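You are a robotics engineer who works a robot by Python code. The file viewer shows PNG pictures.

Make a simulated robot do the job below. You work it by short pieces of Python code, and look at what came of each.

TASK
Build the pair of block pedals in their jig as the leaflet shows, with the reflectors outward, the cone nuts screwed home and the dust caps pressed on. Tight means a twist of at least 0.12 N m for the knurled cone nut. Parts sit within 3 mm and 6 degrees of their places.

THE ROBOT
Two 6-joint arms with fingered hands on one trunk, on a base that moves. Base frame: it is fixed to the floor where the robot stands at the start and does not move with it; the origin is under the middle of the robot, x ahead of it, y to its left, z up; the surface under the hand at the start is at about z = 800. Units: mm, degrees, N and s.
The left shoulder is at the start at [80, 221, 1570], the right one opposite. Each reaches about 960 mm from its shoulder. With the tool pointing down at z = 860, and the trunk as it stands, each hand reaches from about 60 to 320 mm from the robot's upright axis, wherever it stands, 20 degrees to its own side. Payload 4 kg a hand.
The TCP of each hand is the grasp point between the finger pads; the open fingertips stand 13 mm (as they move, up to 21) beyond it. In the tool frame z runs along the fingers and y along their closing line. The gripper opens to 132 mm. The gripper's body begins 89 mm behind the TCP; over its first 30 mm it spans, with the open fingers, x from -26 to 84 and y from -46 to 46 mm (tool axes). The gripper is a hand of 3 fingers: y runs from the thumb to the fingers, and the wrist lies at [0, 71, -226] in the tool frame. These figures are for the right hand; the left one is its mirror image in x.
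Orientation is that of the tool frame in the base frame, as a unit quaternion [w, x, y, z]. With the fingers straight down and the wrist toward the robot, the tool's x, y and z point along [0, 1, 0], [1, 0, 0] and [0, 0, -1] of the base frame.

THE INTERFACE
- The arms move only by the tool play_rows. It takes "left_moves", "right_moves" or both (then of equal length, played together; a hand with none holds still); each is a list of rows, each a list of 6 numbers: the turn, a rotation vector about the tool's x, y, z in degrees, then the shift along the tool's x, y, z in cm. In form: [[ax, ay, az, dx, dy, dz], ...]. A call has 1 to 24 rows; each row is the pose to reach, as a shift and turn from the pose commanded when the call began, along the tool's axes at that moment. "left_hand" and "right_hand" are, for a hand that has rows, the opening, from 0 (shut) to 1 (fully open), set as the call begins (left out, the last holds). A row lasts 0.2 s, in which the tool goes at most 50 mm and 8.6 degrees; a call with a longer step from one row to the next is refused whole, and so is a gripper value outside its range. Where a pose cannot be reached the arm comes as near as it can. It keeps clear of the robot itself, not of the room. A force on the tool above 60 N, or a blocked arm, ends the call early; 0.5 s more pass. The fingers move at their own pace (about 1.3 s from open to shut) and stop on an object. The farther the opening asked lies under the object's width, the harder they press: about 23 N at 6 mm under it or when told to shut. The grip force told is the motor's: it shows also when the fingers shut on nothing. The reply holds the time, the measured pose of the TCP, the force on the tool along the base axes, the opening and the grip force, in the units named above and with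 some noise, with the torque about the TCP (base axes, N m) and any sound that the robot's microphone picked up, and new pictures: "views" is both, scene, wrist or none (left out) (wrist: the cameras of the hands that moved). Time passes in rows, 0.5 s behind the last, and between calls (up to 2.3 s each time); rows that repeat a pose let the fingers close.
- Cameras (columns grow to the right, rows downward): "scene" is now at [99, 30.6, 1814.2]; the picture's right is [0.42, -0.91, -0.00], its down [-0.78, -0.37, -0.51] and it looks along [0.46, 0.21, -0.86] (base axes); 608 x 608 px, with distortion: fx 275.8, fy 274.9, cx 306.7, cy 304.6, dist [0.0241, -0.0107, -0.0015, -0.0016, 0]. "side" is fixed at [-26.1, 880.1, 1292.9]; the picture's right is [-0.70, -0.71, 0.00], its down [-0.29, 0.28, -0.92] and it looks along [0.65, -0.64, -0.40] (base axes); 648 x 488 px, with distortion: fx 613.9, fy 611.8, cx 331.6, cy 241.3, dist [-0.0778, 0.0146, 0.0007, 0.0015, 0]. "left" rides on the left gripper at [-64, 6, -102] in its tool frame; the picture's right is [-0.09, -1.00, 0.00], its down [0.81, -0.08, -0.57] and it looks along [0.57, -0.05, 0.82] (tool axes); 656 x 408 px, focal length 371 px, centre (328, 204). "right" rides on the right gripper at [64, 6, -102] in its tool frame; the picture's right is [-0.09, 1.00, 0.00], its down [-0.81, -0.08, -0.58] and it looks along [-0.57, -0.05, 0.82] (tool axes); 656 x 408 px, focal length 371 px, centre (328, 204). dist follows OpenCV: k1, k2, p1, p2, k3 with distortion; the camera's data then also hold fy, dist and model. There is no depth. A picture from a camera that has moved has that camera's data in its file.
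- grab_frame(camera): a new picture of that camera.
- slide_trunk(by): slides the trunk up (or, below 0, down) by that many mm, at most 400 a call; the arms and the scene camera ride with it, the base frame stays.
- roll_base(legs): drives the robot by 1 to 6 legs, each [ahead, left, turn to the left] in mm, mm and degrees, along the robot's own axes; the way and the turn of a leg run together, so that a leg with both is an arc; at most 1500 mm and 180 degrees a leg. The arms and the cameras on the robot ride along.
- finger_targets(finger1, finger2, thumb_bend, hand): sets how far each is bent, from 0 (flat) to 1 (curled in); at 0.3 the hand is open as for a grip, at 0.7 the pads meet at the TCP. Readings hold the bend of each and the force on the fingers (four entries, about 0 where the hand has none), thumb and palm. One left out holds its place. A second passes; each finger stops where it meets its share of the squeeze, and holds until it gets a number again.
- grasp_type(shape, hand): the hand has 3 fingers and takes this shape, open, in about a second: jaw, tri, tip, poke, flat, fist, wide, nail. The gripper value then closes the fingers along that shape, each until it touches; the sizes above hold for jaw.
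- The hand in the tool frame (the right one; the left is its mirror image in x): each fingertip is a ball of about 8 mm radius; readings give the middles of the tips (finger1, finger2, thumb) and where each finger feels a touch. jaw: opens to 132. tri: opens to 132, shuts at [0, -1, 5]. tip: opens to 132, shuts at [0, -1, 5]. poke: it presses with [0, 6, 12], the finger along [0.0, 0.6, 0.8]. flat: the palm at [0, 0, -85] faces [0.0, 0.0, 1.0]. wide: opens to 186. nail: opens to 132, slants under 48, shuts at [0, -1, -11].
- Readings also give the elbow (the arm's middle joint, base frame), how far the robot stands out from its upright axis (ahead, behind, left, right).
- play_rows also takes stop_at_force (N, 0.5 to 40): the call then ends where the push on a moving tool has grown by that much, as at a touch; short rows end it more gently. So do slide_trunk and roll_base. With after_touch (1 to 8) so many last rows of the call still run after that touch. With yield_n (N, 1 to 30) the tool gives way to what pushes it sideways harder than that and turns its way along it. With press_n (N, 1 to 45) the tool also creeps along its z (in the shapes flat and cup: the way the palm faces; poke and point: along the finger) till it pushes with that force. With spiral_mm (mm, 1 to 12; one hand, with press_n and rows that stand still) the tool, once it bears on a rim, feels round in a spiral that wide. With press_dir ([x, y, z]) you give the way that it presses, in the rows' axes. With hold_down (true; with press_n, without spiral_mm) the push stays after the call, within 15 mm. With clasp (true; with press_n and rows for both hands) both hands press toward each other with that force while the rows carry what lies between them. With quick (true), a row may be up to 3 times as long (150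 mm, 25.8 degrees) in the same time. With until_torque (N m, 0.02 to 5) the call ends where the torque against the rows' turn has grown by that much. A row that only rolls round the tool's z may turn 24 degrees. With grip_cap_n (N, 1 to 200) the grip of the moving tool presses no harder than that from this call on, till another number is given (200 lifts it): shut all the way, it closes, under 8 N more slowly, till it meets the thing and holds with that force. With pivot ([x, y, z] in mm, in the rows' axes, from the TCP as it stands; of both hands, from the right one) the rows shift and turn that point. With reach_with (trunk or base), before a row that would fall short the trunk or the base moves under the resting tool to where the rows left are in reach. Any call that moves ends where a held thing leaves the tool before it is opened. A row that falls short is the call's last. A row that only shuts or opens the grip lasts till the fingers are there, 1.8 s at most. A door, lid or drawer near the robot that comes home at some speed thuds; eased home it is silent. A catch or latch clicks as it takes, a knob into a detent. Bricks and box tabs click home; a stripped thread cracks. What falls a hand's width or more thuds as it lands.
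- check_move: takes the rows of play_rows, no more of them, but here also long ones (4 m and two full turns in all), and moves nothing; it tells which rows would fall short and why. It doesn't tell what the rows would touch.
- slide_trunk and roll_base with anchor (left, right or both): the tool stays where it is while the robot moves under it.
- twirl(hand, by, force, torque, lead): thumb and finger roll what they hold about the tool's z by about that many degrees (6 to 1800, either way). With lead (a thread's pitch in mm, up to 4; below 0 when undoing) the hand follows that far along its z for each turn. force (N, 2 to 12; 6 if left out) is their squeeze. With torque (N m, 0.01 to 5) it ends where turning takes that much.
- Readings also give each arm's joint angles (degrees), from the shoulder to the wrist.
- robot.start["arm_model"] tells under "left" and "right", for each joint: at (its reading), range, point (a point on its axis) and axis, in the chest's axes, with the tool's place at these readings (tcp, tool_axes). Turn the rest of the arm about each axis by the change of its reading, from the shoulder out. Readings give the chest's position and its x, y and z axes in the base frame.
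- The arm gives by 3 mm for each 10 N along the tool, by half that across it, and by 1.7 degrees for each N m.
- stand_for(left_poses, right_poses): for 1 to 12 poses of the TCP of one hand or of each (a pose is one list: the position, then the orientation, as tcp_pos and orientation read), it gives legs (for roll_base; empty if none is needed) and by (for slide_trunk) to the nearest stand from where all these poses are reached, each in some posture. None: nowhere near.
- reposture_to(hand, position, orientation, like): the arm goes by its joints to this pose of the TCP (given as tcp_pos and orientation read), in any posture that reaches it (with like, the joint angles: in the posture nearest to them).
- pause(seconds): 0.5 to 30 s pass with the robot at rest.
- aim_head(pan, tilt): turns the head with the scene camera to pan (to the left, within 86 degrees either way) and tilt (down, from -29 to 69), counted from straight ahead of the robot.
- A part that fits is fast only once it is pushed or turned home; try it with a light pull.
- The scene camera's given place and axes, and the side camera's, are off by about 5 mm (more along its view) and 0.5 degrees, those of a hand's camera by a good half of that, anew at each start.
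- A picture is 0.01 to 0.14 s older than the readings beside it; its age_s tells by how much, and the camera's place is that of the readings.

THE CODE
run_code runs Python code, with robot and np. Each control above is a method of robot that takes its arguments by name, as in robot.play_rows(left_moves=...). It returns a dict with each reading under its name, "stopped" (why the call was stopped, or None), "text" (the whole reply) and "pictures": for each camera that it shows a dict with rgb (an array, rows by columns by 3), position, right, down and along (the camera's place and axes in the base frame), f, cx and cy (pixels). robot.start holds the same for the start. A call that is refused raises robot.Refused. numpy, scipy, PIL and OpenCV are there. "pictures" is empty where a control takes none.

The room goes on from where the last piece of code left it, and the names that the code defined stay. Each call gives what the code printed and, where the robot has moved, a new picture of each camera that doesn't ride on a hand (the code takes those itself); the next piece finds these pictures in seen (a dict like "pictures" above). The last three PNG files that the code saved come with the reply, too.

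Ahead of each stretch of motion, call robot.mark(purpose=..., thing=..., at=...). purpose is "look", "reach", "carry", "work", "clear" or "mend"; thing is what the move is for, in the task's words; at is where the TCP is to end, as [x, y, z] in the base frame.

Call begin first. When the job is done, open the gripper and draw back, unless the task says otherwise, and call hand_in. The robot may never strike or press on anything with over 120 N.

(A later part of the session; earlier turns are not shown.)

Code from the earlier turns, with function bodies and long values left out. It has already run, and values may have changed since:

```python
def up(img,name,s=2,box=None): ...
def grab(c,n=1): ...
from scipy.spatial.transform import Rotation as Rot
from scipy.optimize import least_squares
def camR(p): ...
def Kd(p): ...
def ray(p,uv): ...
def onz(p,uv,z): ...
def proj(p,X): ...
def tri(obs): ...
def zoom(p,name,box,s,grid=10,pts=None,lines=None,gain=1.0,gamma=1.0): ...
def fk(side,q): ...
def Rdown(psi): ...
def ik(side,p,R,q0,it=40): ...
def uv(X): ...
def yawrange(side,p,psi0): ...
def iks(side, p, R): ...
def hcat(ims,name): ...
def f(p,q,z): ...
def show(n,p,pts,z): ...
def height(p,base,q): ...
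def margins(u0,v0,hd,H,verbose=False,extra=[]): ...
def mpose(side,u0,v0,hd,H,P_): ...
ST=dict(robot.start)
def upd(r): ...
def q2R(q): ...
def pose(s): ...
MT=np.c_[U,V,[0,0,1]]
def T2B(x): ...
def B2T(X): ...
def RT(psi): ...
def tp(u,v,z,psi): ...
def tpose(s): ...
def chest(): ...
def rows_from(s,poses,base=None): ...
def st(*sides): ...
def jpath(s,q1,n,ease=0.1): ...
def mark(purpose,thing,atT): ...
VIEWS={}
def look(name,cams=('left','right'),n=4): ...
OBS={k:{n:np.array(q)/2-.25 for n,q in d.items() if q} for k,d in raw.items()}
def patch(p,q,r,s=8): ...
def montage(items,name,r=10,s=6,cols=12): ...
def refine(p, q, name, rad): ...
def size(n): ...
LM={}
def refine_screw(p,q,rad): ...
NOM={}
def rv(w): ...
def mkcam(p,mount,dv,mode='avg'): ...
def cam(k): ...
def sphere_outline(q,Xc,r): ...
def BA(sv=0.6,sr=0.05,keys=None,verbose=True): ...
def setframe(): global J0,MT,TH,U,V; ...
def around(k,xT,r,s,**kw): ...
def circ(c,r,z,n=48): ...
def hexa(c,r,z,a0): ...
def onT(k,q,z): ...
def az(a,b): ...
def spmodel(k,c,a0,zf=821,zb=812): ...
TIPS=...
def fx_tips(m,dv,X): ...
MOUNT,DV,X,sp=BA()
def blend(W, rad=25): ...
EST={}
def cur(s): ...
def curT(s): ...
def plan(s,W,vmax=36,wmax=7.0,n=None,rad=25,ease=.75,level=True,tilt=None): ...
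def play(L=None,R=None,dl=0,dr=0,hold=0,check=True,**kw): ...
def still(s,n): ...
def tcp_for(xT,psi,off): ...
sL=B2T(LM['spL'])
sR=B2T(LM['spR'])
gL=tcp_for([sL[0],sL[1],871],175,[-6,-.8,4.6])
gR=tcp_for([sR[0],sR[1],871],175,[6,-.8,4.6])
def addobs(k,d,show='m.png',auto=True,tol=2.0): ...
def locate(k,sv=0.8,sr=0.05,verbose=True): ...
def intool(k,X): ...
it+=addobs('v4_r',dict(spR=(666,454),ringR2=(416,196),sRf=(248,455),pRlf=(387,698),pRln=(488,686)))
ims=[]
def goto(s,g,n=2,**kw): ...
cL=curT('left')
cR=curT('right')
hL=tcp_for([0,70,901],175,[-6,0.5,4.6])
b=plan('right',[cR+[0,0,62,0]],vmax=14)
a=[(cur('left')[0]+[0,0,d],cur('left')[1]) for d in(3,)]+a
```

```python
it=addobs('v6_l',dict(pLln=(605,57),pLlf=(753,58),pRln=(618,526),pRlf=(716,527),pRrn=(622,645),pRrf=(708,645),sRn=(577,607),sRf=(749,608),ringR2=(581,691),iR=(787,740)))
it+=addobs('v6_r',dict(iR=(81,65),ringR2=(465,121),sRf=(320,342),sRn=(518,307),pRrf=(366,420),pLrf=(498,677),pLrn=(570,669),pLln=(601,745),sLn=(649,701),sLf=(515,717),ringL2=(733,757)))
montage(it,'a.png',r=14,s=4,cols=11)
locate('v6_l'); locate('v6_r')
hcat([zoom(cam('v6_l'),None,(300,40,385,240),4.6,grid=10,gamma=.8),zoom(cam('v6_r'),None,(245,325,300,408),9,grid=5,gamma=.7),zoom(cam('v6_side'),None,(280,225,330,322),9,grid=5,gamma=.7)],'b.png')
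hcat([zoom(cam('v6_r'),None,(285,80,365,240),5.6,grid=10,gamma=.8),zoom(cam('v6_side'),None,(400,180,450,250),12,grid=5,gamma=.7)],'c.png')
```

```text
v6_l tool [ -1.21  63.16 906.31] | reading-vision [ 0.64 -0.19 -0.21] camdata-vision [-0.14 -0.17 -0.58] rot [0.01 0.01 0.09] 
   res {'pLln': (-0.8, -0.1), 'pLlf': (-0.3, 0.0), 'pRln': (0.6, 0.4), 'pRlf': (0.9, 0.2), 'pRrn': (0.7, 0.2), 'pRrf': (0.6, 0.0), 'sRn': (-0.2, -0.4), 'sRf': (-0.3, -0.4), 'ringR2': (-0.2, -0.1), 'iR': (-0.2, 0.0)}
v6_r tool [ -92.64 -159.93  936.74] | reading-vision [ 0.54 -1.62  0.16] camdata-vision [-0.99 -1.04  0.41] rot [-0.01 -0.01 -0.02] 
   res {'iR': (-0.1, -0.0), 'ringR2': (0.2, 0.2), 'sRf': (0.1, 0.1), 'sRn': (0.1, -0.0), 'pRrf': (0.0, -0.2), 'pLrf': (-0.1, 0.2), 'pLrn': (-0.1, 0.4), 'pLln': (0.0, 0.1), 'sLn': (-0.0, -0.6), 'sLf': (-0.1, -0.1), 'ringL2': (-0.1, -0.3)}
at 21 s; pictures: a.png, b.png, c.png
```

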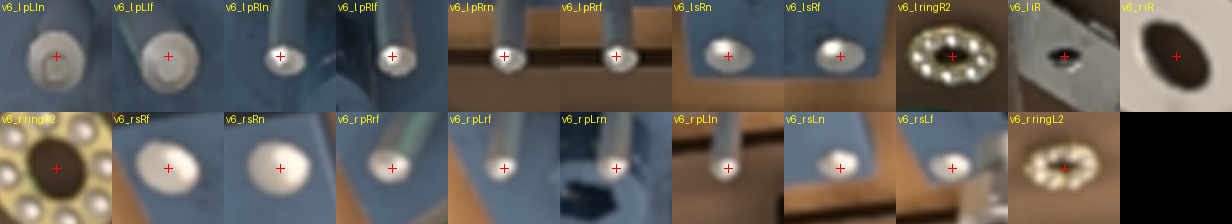

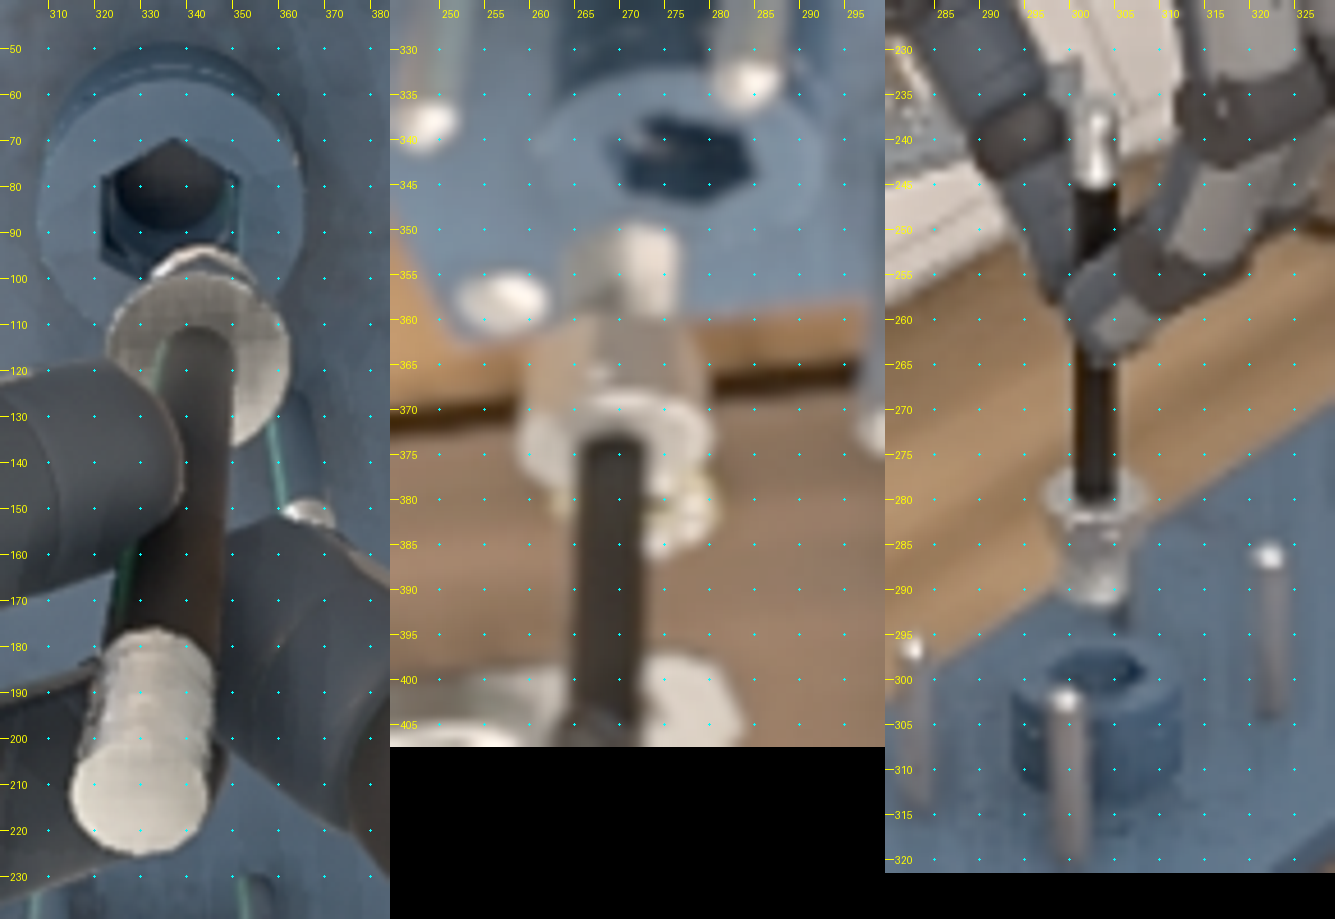

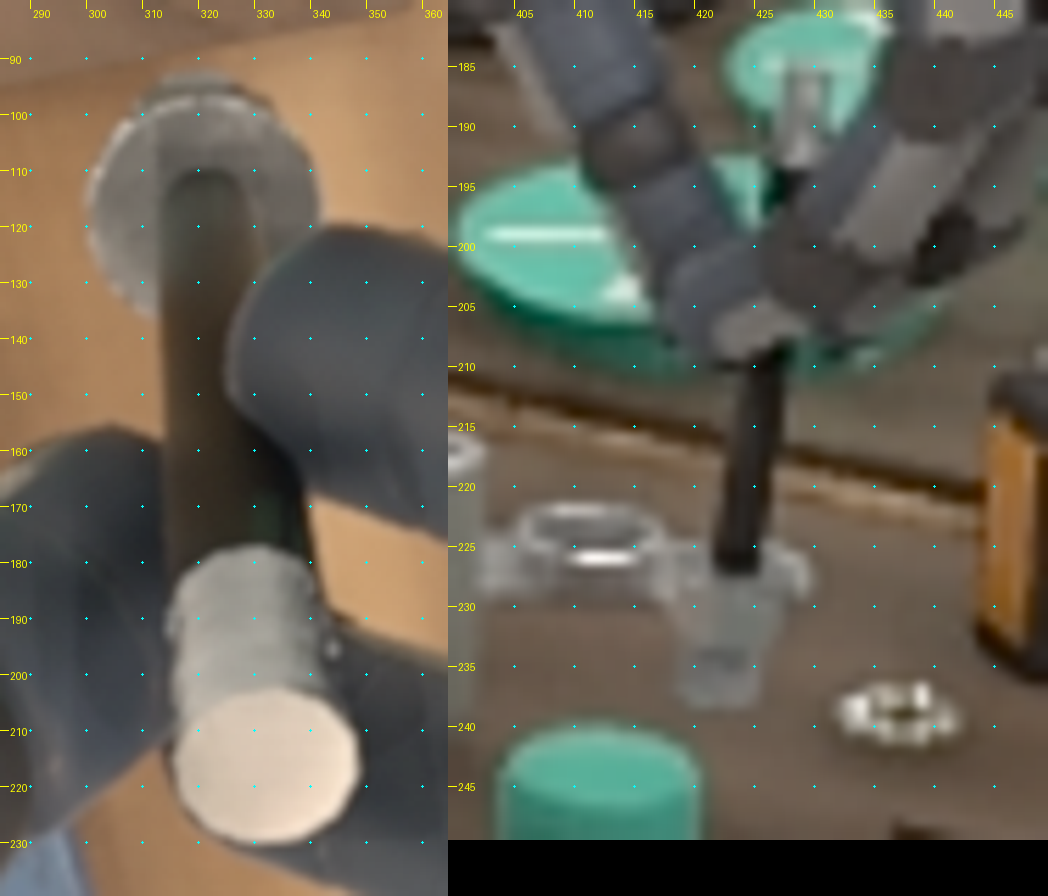

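```python
def fit_sp(top,fl,pinch=None,Lsp=77.6):
    def res(x):
        F=x[:3]; d=np.r_[x[3:5],1]; d/=np.linalg.norm(d); T=F+Lsp*d; e=[]
        for k,q,sg in top: e+=list((proj(cam(k),T)-q)/sg)
        for k,q,sg in fl: e+=list((proj(cam(k),F)-q)/sg)
        if pinch is not None: w=pinch-F; e+=list((w-(w@d)*d)/0.8)
        return np.array(e)
    x0=np.r_[tri([(cam(k),q) for k,q,_ in fl])[0],0,0]
    s=least_squares(res,x0); d=np.r_[s.x[3:5],1]; d/=np.linalg.norm(d); print('res',s.fun)
    return s.x[:3],d
def pinchpt(s):
    t,R=cur(s); tp_=np.array(ST[s+'_fingertips']); return t+R@((tp_[0]+tp_[2])/2)
FL,dL=fit_sp([('v6_l',(330,212),.4),('v6_side',(303,236.5),.5)],[('v6_l',(342.3,117.6),.4),('v6_side',(302.7,279.3),.3),('v6_r',(269.3,374),.5)])
print('L flange',B2T(FL),'tilt',np.degrees(MT.T@dL)[:2],'pinch',B2T(pinchpt('left')),B2T(FL+dL*(pinchpt('left')[2]-FL[2])))
FR,dR=fit_sp([('v6_r',(332.2,216.3),.4),('v6_side',(429.2,185.3),.6)],[('v6_r',(321,116.7),.4),('v6_side',(423.8,226.8),.4)],pinchpt('right'))
print('R flange',B2T(FR),'tilt',np.degrees(MT.T@dR)[:2],'pinch',B2T(pinchpt('right')),B2T(FR+dR*(pinchpt('right')[2]-FR[2])))
def frame_of(d):
    ax=np.cross([0,0,1.],d); return rv(ax/max(np.linalg.norm(ax),1e-9)*np.arccos(d[2]))@MT
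def ring3(F,Rm,r,h,n=36,a0=0): 
    t=np.radians(a0)+np.linspace(0,2*np.pi,n+1); return F+np.c_[r*np.cos(t),r*np.sin(t),np.full(n+1,h)]@Rm.T
def sp3(k,F,d,a0):
    q=cam(k); Rm=frame_of(d); Ls=[proj(q,ring3(F,Rm,9,0)),proj(q,ring3(F,Rm,4,77.6)),proj(q,ring3(F,Rm,6,-18)),proj(q,ring3(F,Rm,8.1,-9,6,a0))]
    for a,b in zip(ring3(F,Rm,8.1,-9,6,a0),ring3(F,Rm,8.1,-3,6,a0)):
        if (q['position']-a)[:2]@(a-F)[:2]>0: Ls.append(proj(q,np.array([a,b])))
    return Ls
hcat([zoom(cam('v6_l'),None,(300,60,385,150),6,grid=0,gamma=.8,lines=sp3('v6_l',FL,dL,30)+[proj(cam('v6_l'),hexa((0,70),8.66,827.5,30))]),zoom(cam('v6_r'),None,(250,335,295,390),10,grid=0,gamma=.7,lines=sp3('v6_r',FL,dL,30)),zoom(cam('v6_side'),None,(288,270,320,310),13,grid=0,gamma=.7,lines=sp3('v6_side',FL,dL,30))],'a.png')
```

```text
res [-0.18 -0.06 -0.87 -2.16  0.53  0.15  0.01  0.71  1.02 -0.52]
L flange [  2.27  66.34 859.66] tilt [-4.25  3.69] pinch [ -0.88  69.76 902.12] [ -0.88  69.08 901.91]
res [ 0.11  0.09 -0.09 -1.25  0.38 -0.23 -1.78  0.78 -1.05  0.81  0.01]
R flange [ -89.33 -164.29  887.66] tilt [-3.34 -3.5 ] pinch [ -92.62 -166.21  932.19] [ -91.93 -167.01  932.03]
at 21 s; pictures: a.png
```

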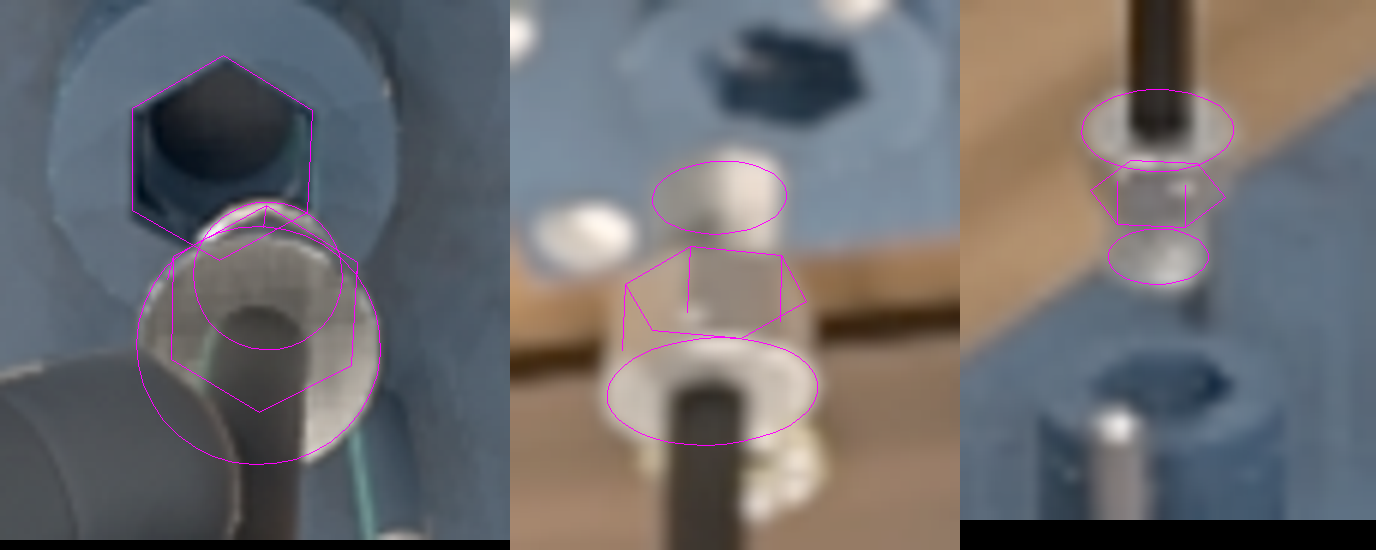

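```python
def pose2W(p,R):
    Rt=MT.T@R; psi=np.degrees(np.arctan2(Rt[1,1],Rt[0,1]))%360
    return np.r_[B2T(p),psi],np.degrees(MT.T@Rot.from_matrix(R@RT(psi).T).as_rotvec())
HELD={}
def hold_obj(s,Xo,Ro):
    t,R=cur(s); HELD[s]=(R.T@(Xo-t),R.T@Ro)
def tool_for(s,xT,yaw=0):
    ho,hR=HELD[s]; Ro=MT@rv([0,0,np.radians(yaw)]); R=Ro@hR.T; return T2B(xT)-R@ho,R
def obj_now(s):
    t,R=cur(s); ho,hR=HELD[s]; Ro=MT.T@R@hR
    return B2T(t+R@ho),np.degrees(Ro[:2,2]),np.degrees(np.arctan2(Ro[1,0],Ro[0,0]))
def plan_obj(s,pts,yaw=0,**kw):
    Ws=[pose2W(*tool_for(s,p,yaw)) for p in pts]
    return plan(s,[w for w,_ in Ws],tilt=Ws[-1][1],**kw)
hold_obj('left',FL,frame_of(dL)); hold_obj('right',FR,frame_of(dR))
a=plan_obj('left',[(0,70,849)],n=4); mark('carry','left spindle',B2T(a[-1][0]))
play(a,hold=1); st('left')
look('v7',('left','right','side'))
it=addobs('v7_l',['pLln','pLlf','pRln','pRlf','pRrn','pRrf','sRn','sRf','ringR2','iR']); locate('v7_l'); montage(it,'b.png',r=14,s=4)
OBS['v7_r']=dict(OBS['v6_r']); locate('v7_r')
print(obj_now('left'))
t,R=cur('left'); F=t+R@HELD['left'][0]; d=(R@HELD['left'][1])[:,2]
hcat([zoom(cam('v7_l'),None,(300,60,385,240),5,grid=10,gamma=.8,lines=sp3('v7_l',F,d,30)+[proj(cam('v7_l'),hexa((0,70),8.66,827.5,30))]),zoom(cam('v7_r'),None,(250,325,300,400),10,grid=5,gamma=.7,lines=sp3('v7_r',F,d,30)),zoom(cam('v7_side'),None,(285,235,325,315),11,grid=5,gamma=.7,lines=sp3('v7_side',F,d,30))],'a.png')
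```

```text
left T [ -0.38  61.5  894.8 ] psi 175.0 tilt [-4.31  3.94] F [ 0.49 -0.11 -0.5 ] Tq [ 0.02 -0.02 -0.01] gap 1.1 gf 9.8 
   tips [[-12.1, 7.4, 5.0], [11.8, 2.0, 4.1], [-0.5, -8.1, 3.3]] ff [6.9, 0.1, 0.0, 0.0, 7.7, 0.1] q [  9.  -9. 107.   8. -63. 160.]
t 22.8 stopped None
v7_l tool [ -0.76  63.16 895.3 ] | reading-vision [ 0.38 -1.66 -0.5 ] camdata-vision [-0.1  -0.28 -1.14] rot [0.02 0.03 0.12] 
   res {'pLln': (-0.3, -0.4), 'pLlf': (-0.8, -0.0), 'pRln': (0.6, 0.6), 'pRlf': (0.9, 0.3), 'pRrn': (0.6, 0.3), 'pRrf': (0.5, 0.2), 'sRn': (-0.2, -0.4), 'sRf': (-0.3, -0.2), 'ringR2': (-0.1, 0.1), 'iR': (-0.2, -3.2)}
v7_r tool [ -92.65 -159.94  936.71] | reading-vision [ 0.48 -1.49  0.29] camdata-vision [-0.95 -0.92  0.44] rot [-0.01 -0.01 -0.03] 
   res {'iR': (-0.1, -0.0), 'ringR2': (0.2, 0.2), 'sRf': (0.1, 0.1), 'sRn': (0.1, -0.0), 'pRrf': (0.0, -0.2), 'pLrf': (-0.1, 0.2), 'pLrn': (-0.1, 0.4), 'pLln': (0.0, 0.1), 'sLn': (-0.0, -0.6), 'sLf': (-0.1, -0.1), 'ringL2': (-0.1, -0.3)}
(array([ -0.88,  69.53, 848.85]), array([ 0.18, -0.21]), np.float64(-0.014891058877688669))
at 23 s; pictures: scene, side, b.png, a.png
```

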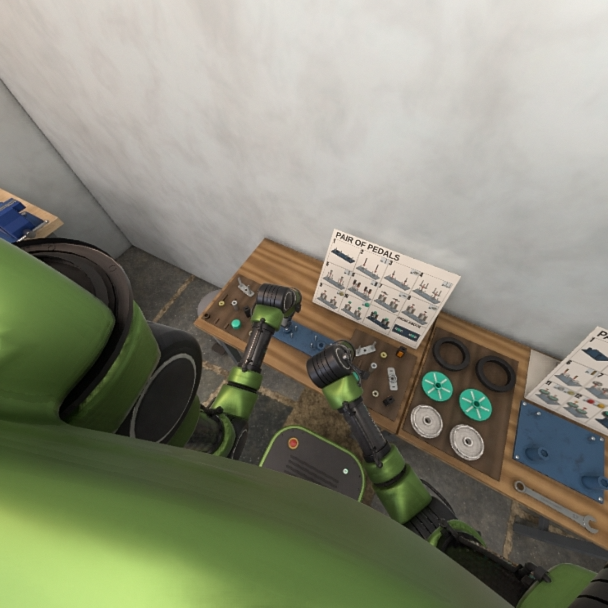

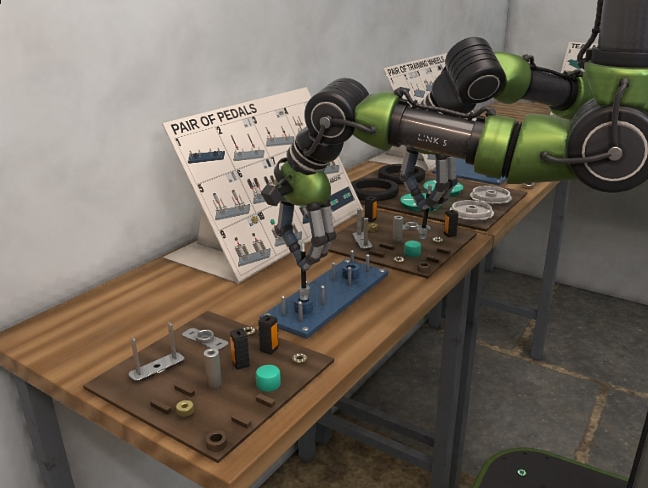

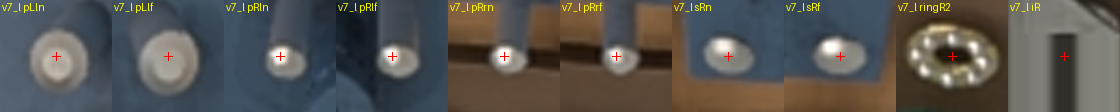

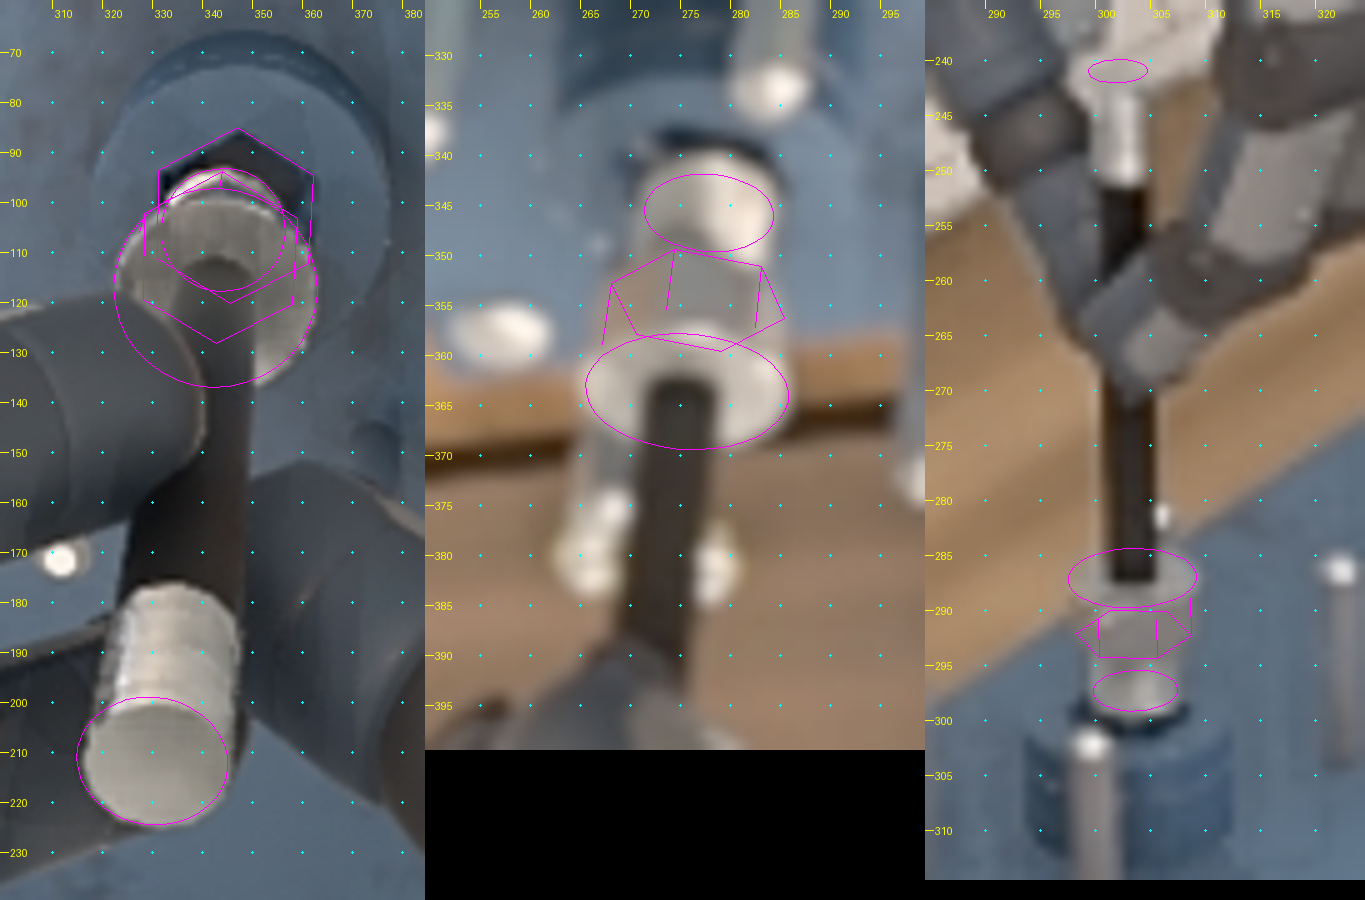

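```python
def line(s,deltas,R=None):
    t,R0=cur(s); return [(t+MT@np.array(d,float),R0 if R is None else R) for d in deltas]
a=line('left',[(0.8,0.4,-1)]+[(0.8,0.4,-z) for z in(4,7,10,13,16,18,20,22)])
mark('carry','left spindle',B2T(a[-1][0]))
play(a,stop_at_force=4); st('left')
look('v8',('left','right','side'))
it=addobs('v8_l',['pLln','pLlf','pRln','pRlf','pRrn','pRrf','sRn','sRf','ringR2']); locate('v8_l'); montage(it,'b.png',r=14,s=4)
OBS['v8_r']=dict(OBS['v6_r']); locate('v8_r',verbose=False)
print(obj_now('left'))
t,R=cur('left'); F=t+R@HELD['left'][0]; d=(R@HELD['left'][1])[:,2]
hcat([zoom(cam('v8_l'),None,(300,60,385,240),5,grid=10,gamma=.8,lines=sp3('v8_l',F,d,30)[:2]),zoom(cam('v8_r'),None,(250,315,300,390),10,grid=5,gamma=.7,lines=sp3('v8_r',F,d,30)[:2]),zoom(cam('v8_side'),None,(285,235,325,315),11,grid=5,gamma=.7,lines=sp3('v8_side',F,d,30)[:2])],'a.png')
```

```text
>> ["stopped in row 9 (left hand): the force on the tool changed by as much as was asked; the commanded pose now lies on the row's line, as far along as the tool got"]
left T [  2.27  62.35 876.5 ] psi 175.0 tilt [-4.31  3.94] F [ 0.02 -0.82  1.1 ] Tq [-0.02  0.01 -0.05] gap 1.2 gf 10.4 
   tips [[-12.1, 7.4, 5.0], [12.8, 1.3, 1.6], [0.1, -8.4, 3.8]] ff [8.0, 0.1, 0.0, 0.1, 8.5, 0.0] q [  9.  -9. 104.   8. -60. 160.]
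t 25.2 stopped stopped in row 9 (left hand): the force on the tool changed by as much as was asked; the commanded pose now lies on the row's line, as far along as the tool got
v8_l tool [  1.26  63.72 876.98] | reading-vision [ 1.   -1.36 -0.48] camdata-vision [ 0.21 -0.13 -0.3 ] rot [0.03 0.02 0.06] 
   res {'pLln': (-0.5, -0.3), 'pLlf': (-0.3, 0.1), 'pRln': (0.6, 0.5), 'pRlf': (0.8, 0.4), 'pRrn': (0.7, 0.2), 'pRrf': (0.4, 0.1), 'sRn': (-0.3, -0.7), 'sRf': (-0.5, -0.4), 'ringR2': (-0.3, -0.3)}
(array([  1.14,  70.07, 830.52]), array([ 0.16, -0.2 ]), np.float64(0.043159570071982484))
at 25 s; pictures: scene, side, b.png, a.png
```

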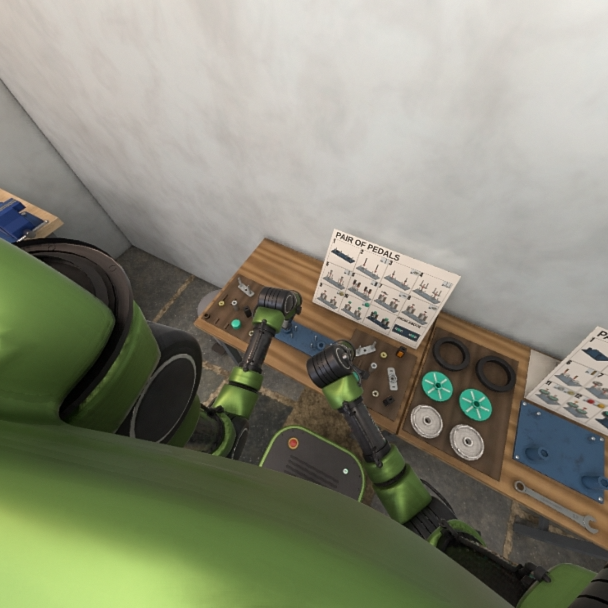

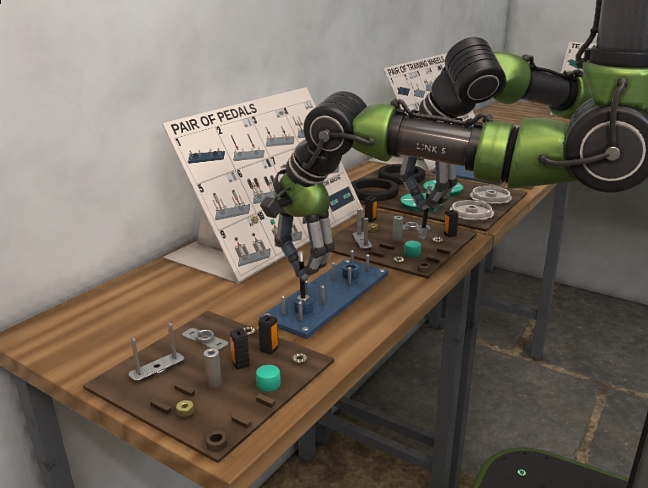

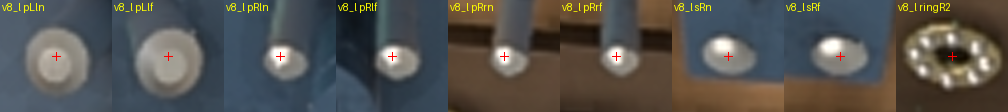

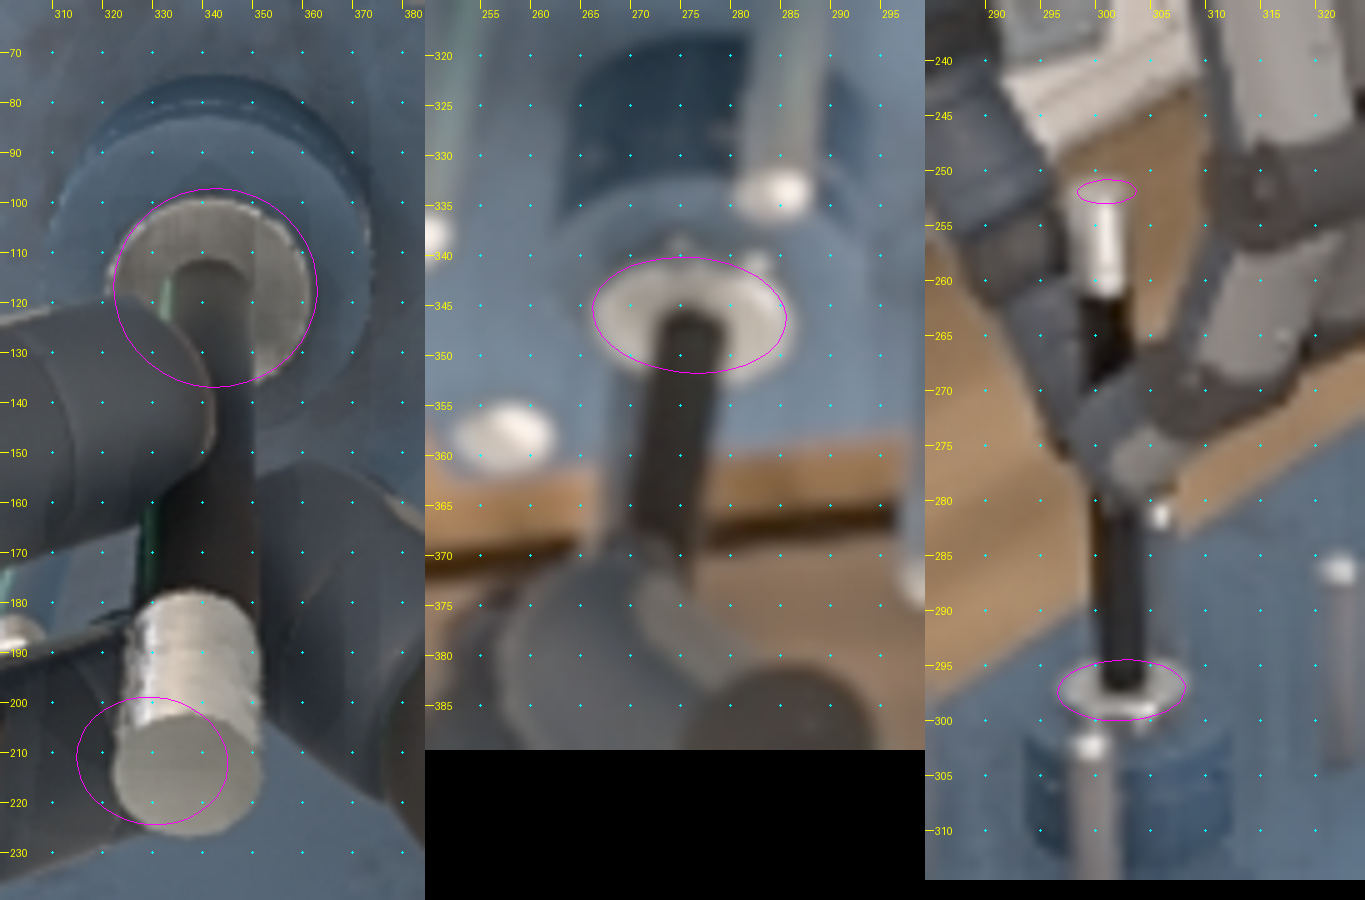

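```python
rL1=B2T(LM['ringL1']); rL2=B2T(LM['ringL2']); rR1=B2T(LM['ringR1']); rR2=B2T(LM['ringR2'])
cL=curT('left'); eL=cur('left'); eR=cur('right')
mark('clear','left spindle',cL)
upd(robot.grasp_type(shape='nail',hand='left')); st('left')
EST['left']=(ST['time_s'],*eL); EST['right']=(ST['time_s'],*eR)
a=plan('left',[cL+[0,0,56,0],[28,140,cL[2]+52,125],[rL1[0],rL1[1],880,96],[rL1[0],rL1[1],858,96]],vmax=30,rad=[20,30,15])
b=plan_obj('right',[(-30,-100,885),(0,-70,875),(0,-70,849)],vmax=22,rad=[30,15])
print(len(a),len(b))
mark('carry','right spindle',B2T(b[-1][0]))
play(a,b,dr=max(0,len(a)-len(b)),hold=1,left_hand=0.22); st()
look('v9',('left','right','side'))
up(VIEWS['v9_l']['rgb'],'a.png',2); up(VIEWS['v9_r']['rgb'],'b.png',2)
```

```text
left T [  1.85  62.34 876.4 ] psi 175.0 tilt [-4.31  3.94] F [ 0.64 -0.35  0.8 ] Tq [ 0.02 -0.02  0.02] gap 131.1 gf 0.0 
   tips [[-12.4, 67.6, 7.0], [12.7, 67.2, 8.5], [-0.6, -69.9, 5.6]] ff [0.1, 0.1, 0.0, 0.0, 0.0, 0.0] q [  9.  -9. 104.   8. -60. 160.]
t 26.1 stopped None
16 10
left T [ 32.97 164.75 858.6 ] psi 95.8 tilt [ 0.11 -0.01] F [ 0.03 -0.31 -0.3 ] Tq [0.01 0.01 0.  ] gap 28.8 gf 0.1 
   tips [[-12.6, 22.0, -11.3], [11.5, 23.1, -11.7], [0.1, -23.0, -11.8]] ff [0.0, 0.0, 0.0, 0.0, 0.0, 0.0] q [  29.   14.   74.   36. -104.   68.]
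right T [ -0.01 -63.06 899.  ] psi 174.9 tilt [-3.47 -3.4 ] F [-0.54  0.32 -0.5 ] Tq [-0.02 -0.01  0.  ] gap 0.0 gf 10.1 
   tips [[11.6, 7.0, 5.1], [-12.1, -0.1, 3.1], [-0.8, -8.4, 3.2]] ff [7.9, 0.0, 0.1, 0.0, 8.9, 0.0] q [ -52.   19.   73.  -34.  -77. -118.]
t 30.4 stopped None
at 30 s; pictures: scene, side, a.png, b.png
```

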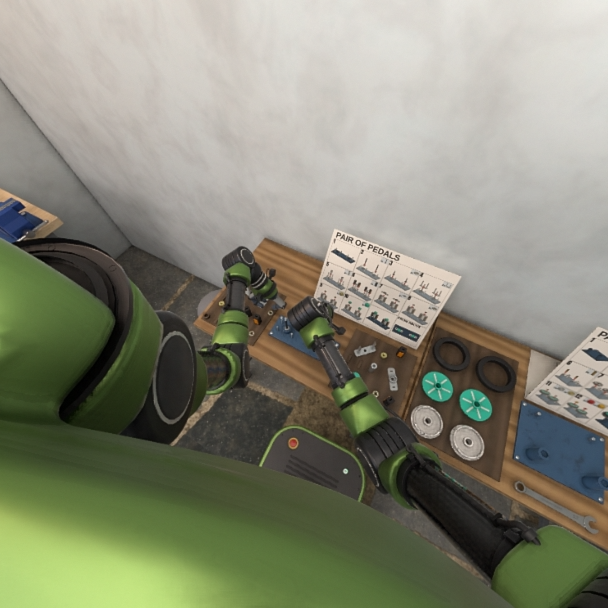

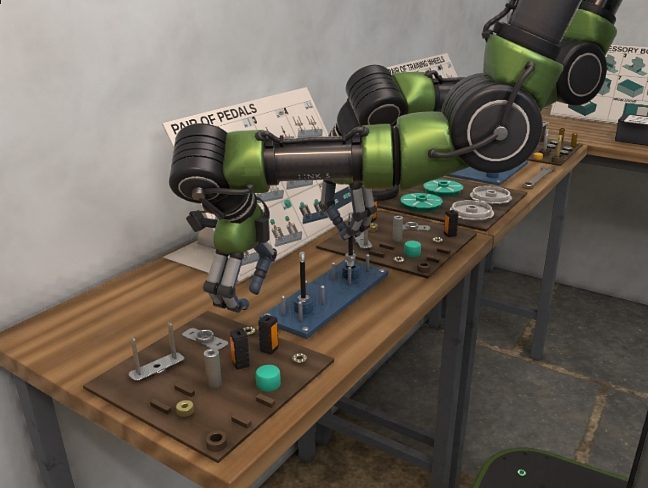

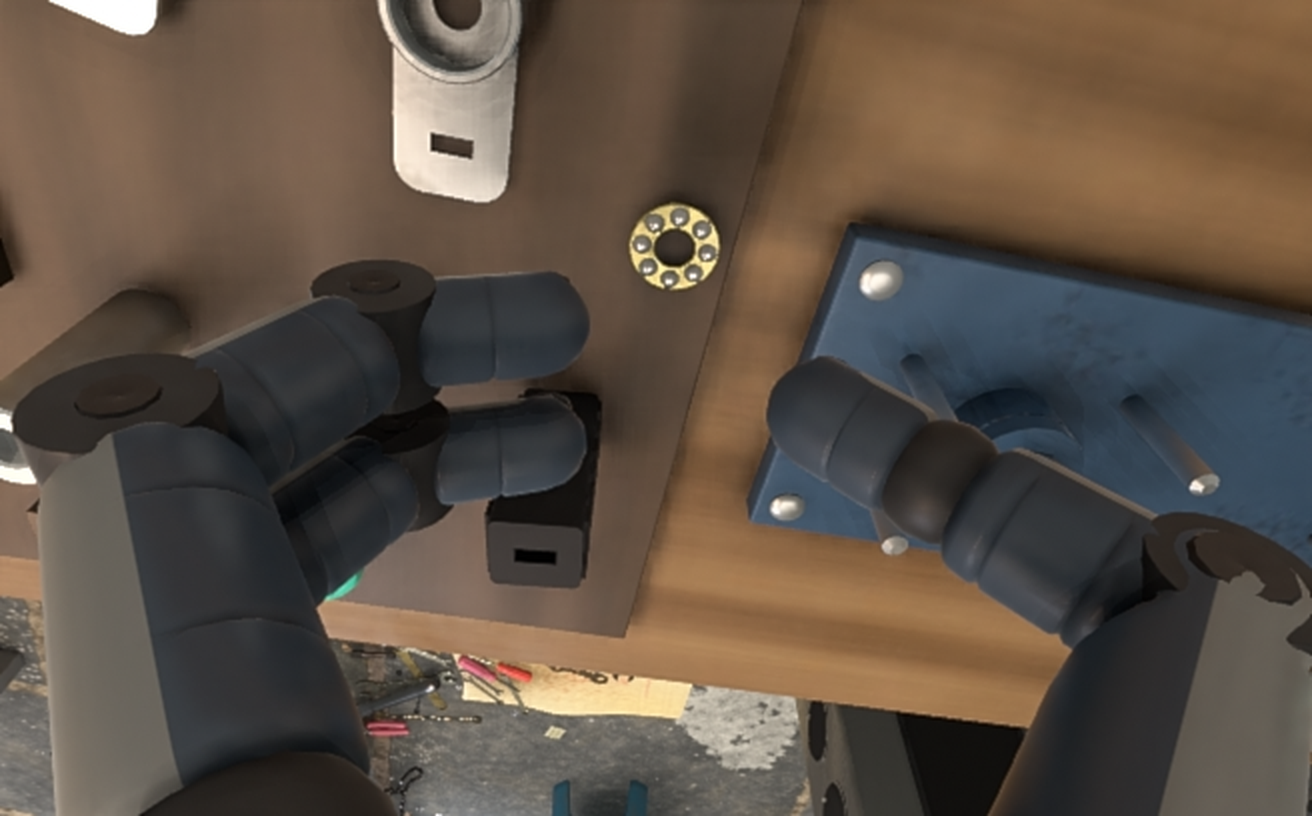

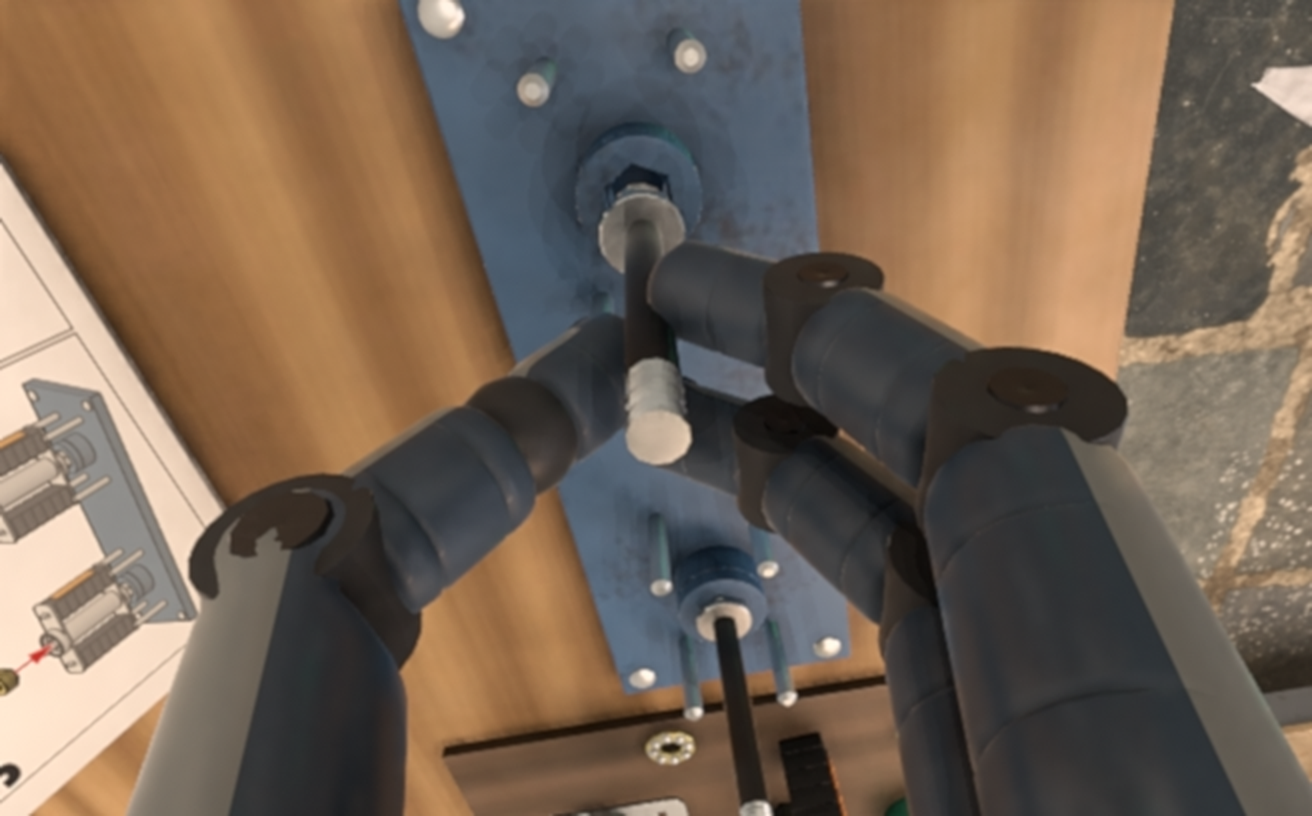

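```python
it=addobs('v9_r',dict(pRrf=(534,89),pRrn=(690,55),pLrf=(661,587),pLrn=(768,569),pLlf=(694,713),pLln=(786,698),sLf=(642,677),sLn=(827,647),ringL1=(671,748),sRf=(441,16)))
it+=addobs('v9_l',dict(ringL1=(675,247),oL2=(452,146),sLf=(881,280),sLn=(787,507),pLln=(895,545),pLrf=(1204,483),bLB=(535,557)))
montage(it,'a.png',r=16,s=4,cols=10)
locate('v9_r'); locate('v9_l')
print(obj_now('right'))
t,R=cur('right'); F=t+R@HELD['right'][0]; d=(R@HELD['right'][1])[:,2]
hcat([zoom(cam('v9_r'),None,(280,55,365,240),5,grid=10,gamma=.8,lines=sp3('v9_r',F,d,30)[:3]+[proj(cam('v9_r'),hexa((0,-70),8.66,827.5,30))]),zoom(cam('v9_side'),None,(333,205,370,285),11,grid=5,gamma=.7,lines=sp3('v9_side',F,d,30)),zoom(cam('v9_side'),None,(283,240,320,320),11,grid=5,gamma=.7,lines=sp3('v9_side',T2B([0,70,830.7]),np.array([0,0,1.]),30)[:2])],'b.png')
```

```text
v9_r tool [ -0.44 -61.94 897.64] | reading-vision [ 0.43 -1.12  1.36] camdata-vision [ 1.2  -0.1   0.99] rot [-0.03 -0.02 -0.13] 
   res {'pRrf': (0.5, 0.1), 'pRrn': (1.0, -0.0), 'pLrf': (0.6, 0.5), 'pLrn': (-0.6, -0.4), 'pLlf': (-0.9, 0.7), 'pLln': (-0.4, -0.5), 'sLf': (-0.1, -0.0), 'sLn': (-0.1, 0.0), 'ringL1': (0.1, -0.2), 'sRf': (-0.4, -0.1)}
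v9_l tool [ 33.85 164.8  857.3 ] | reading-vision [-0.88 -0.05  1.3 ] camdata-vision [-1.71 -0.82  0.07] rot [-0.01 -0.02 -0.02] 
   res {'ringL1': (-0.4, 0.2), 'oL2': (-0.4, -0.1), 'sLf': (0.6, -0.6), 'sLn': (0.3, -0.1), 'pLln': (-0.5, 0.4), 'pLrf': (-0.1, 0.7), 'bLB': (1.0, -0.7)}
(array([  0.12, -69.22, 848.8 ]), array([-0.14, -0.09]), np.float64(-0.038125187218877095))
at 30 s; pictures: a.png, b.png
```

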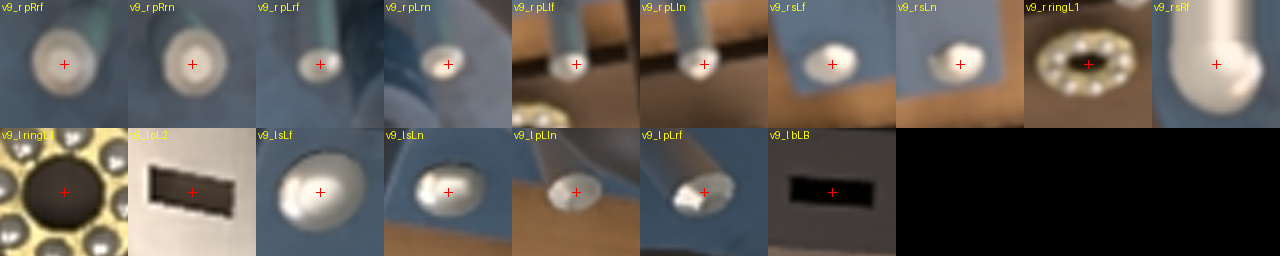

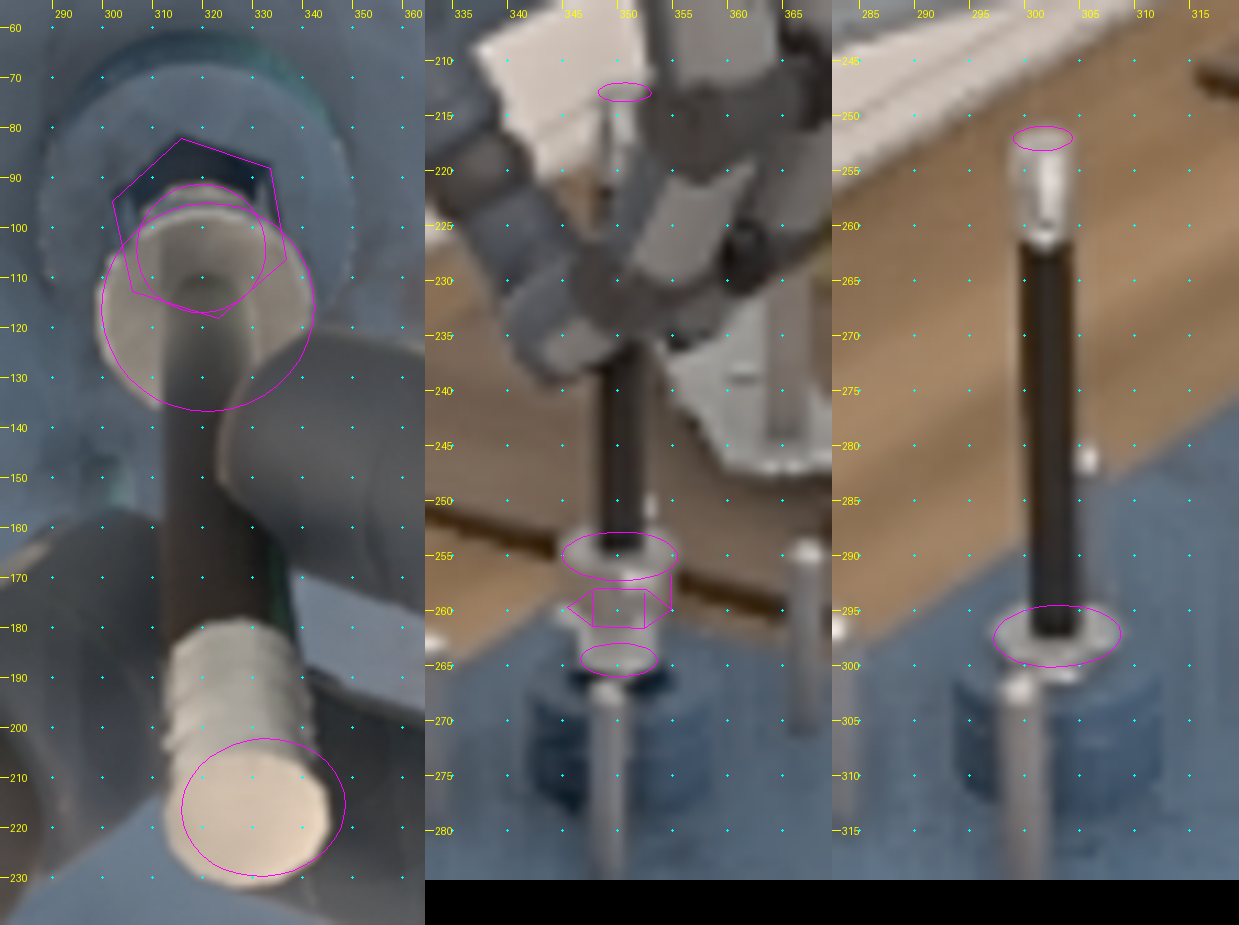

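```python
a=line('right',[(-0.2,-0.5,-1)]+[(-0.2,-0.5,-z) for z in(4,7,10,13,16,18,20,22)])
mark('carry','right spindle',B2T(a[-1][0]))
play(R=a,stop_at_force=4); st('right')
look('v10',('right','side'))
it=addobs('v10_r',['pRrf','pRrn','pLrf','pLrn','pLlf','pLln','sLf','sLn','ringL1']); locate('v10_r'); montage(it,'b.png',r=14,s=4)
print(obj_now('right'))
hcat([zoom(cam('v10_r'),None,(280,55,365,240),5,grid=10,gamma=.8,lines=sp3('v10_r',T2B([0,-70,830.7]),np.array([0,0,1.]),30)[:2]),zoom(cam('v10_side'),None,(333,205,370,285),11,grid=5,gamma=.7,lines=sp3('v10_side',T2B([0,-70,830.7]),np.array([0,0,1.]),30)[:2])],'a.png')
```

```text
>> ["stopped in row 9 (right hand): the force on the tool changed by as much as was asked; the commanded pose now lies on the row's line, as far along as the tool got"]
right T [ -0.74 -62.19 883.1 ] psi 174.9 tilt [-3.47 -3.4 ] F [0.28 0.35 0.7 ] Tq [-0.   -0.01 -0.03] gap 0.0 gf 10.2 
   tips [[10.9, 5.7, 5.1], [-12.1, -0.1, 3.1], [-0.8, -8.4, 3.2]] ff [8.8, 0.1, 0.1, 0.0, 9.7, 0.0] q [ -52.   20.   70.  -34.  -75. -117.]
t 32.7 stopped stopped in row 9 (right hand): the force on the tool changed by as much as was asked; the commanded pose now lies on the row's line, as far along as the tool got
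v10_r tool [ -0.75 -62.37 882.03] | reading-vision [0.01 0.18 1.07] camdata-vision [-0.31 -0.51 -0.24] rot [-0.01 -0.03 -0.06] 
   res {'pRrf': (0.0, 0.3), 'pRrn': (0.5, -0.3), 'pLrf': (0.5, 0.7), 'pLrn': (-0.2, -0.7), 'pLlf': (-0.9, 0.8), 'pLln': (-0.2, -0.3), 'sLf': (-0.2, 0.1), 'sLn': (-0.4, -0.8), 'ringL1': (0.2, 0.2)}
(array([ -0.27, -69.67, 833.19]), array([-0.04, -0.07]), np.float64(-0.06176496805088603))
at 33 s; pictures: scene, side, b.png, a.png
```

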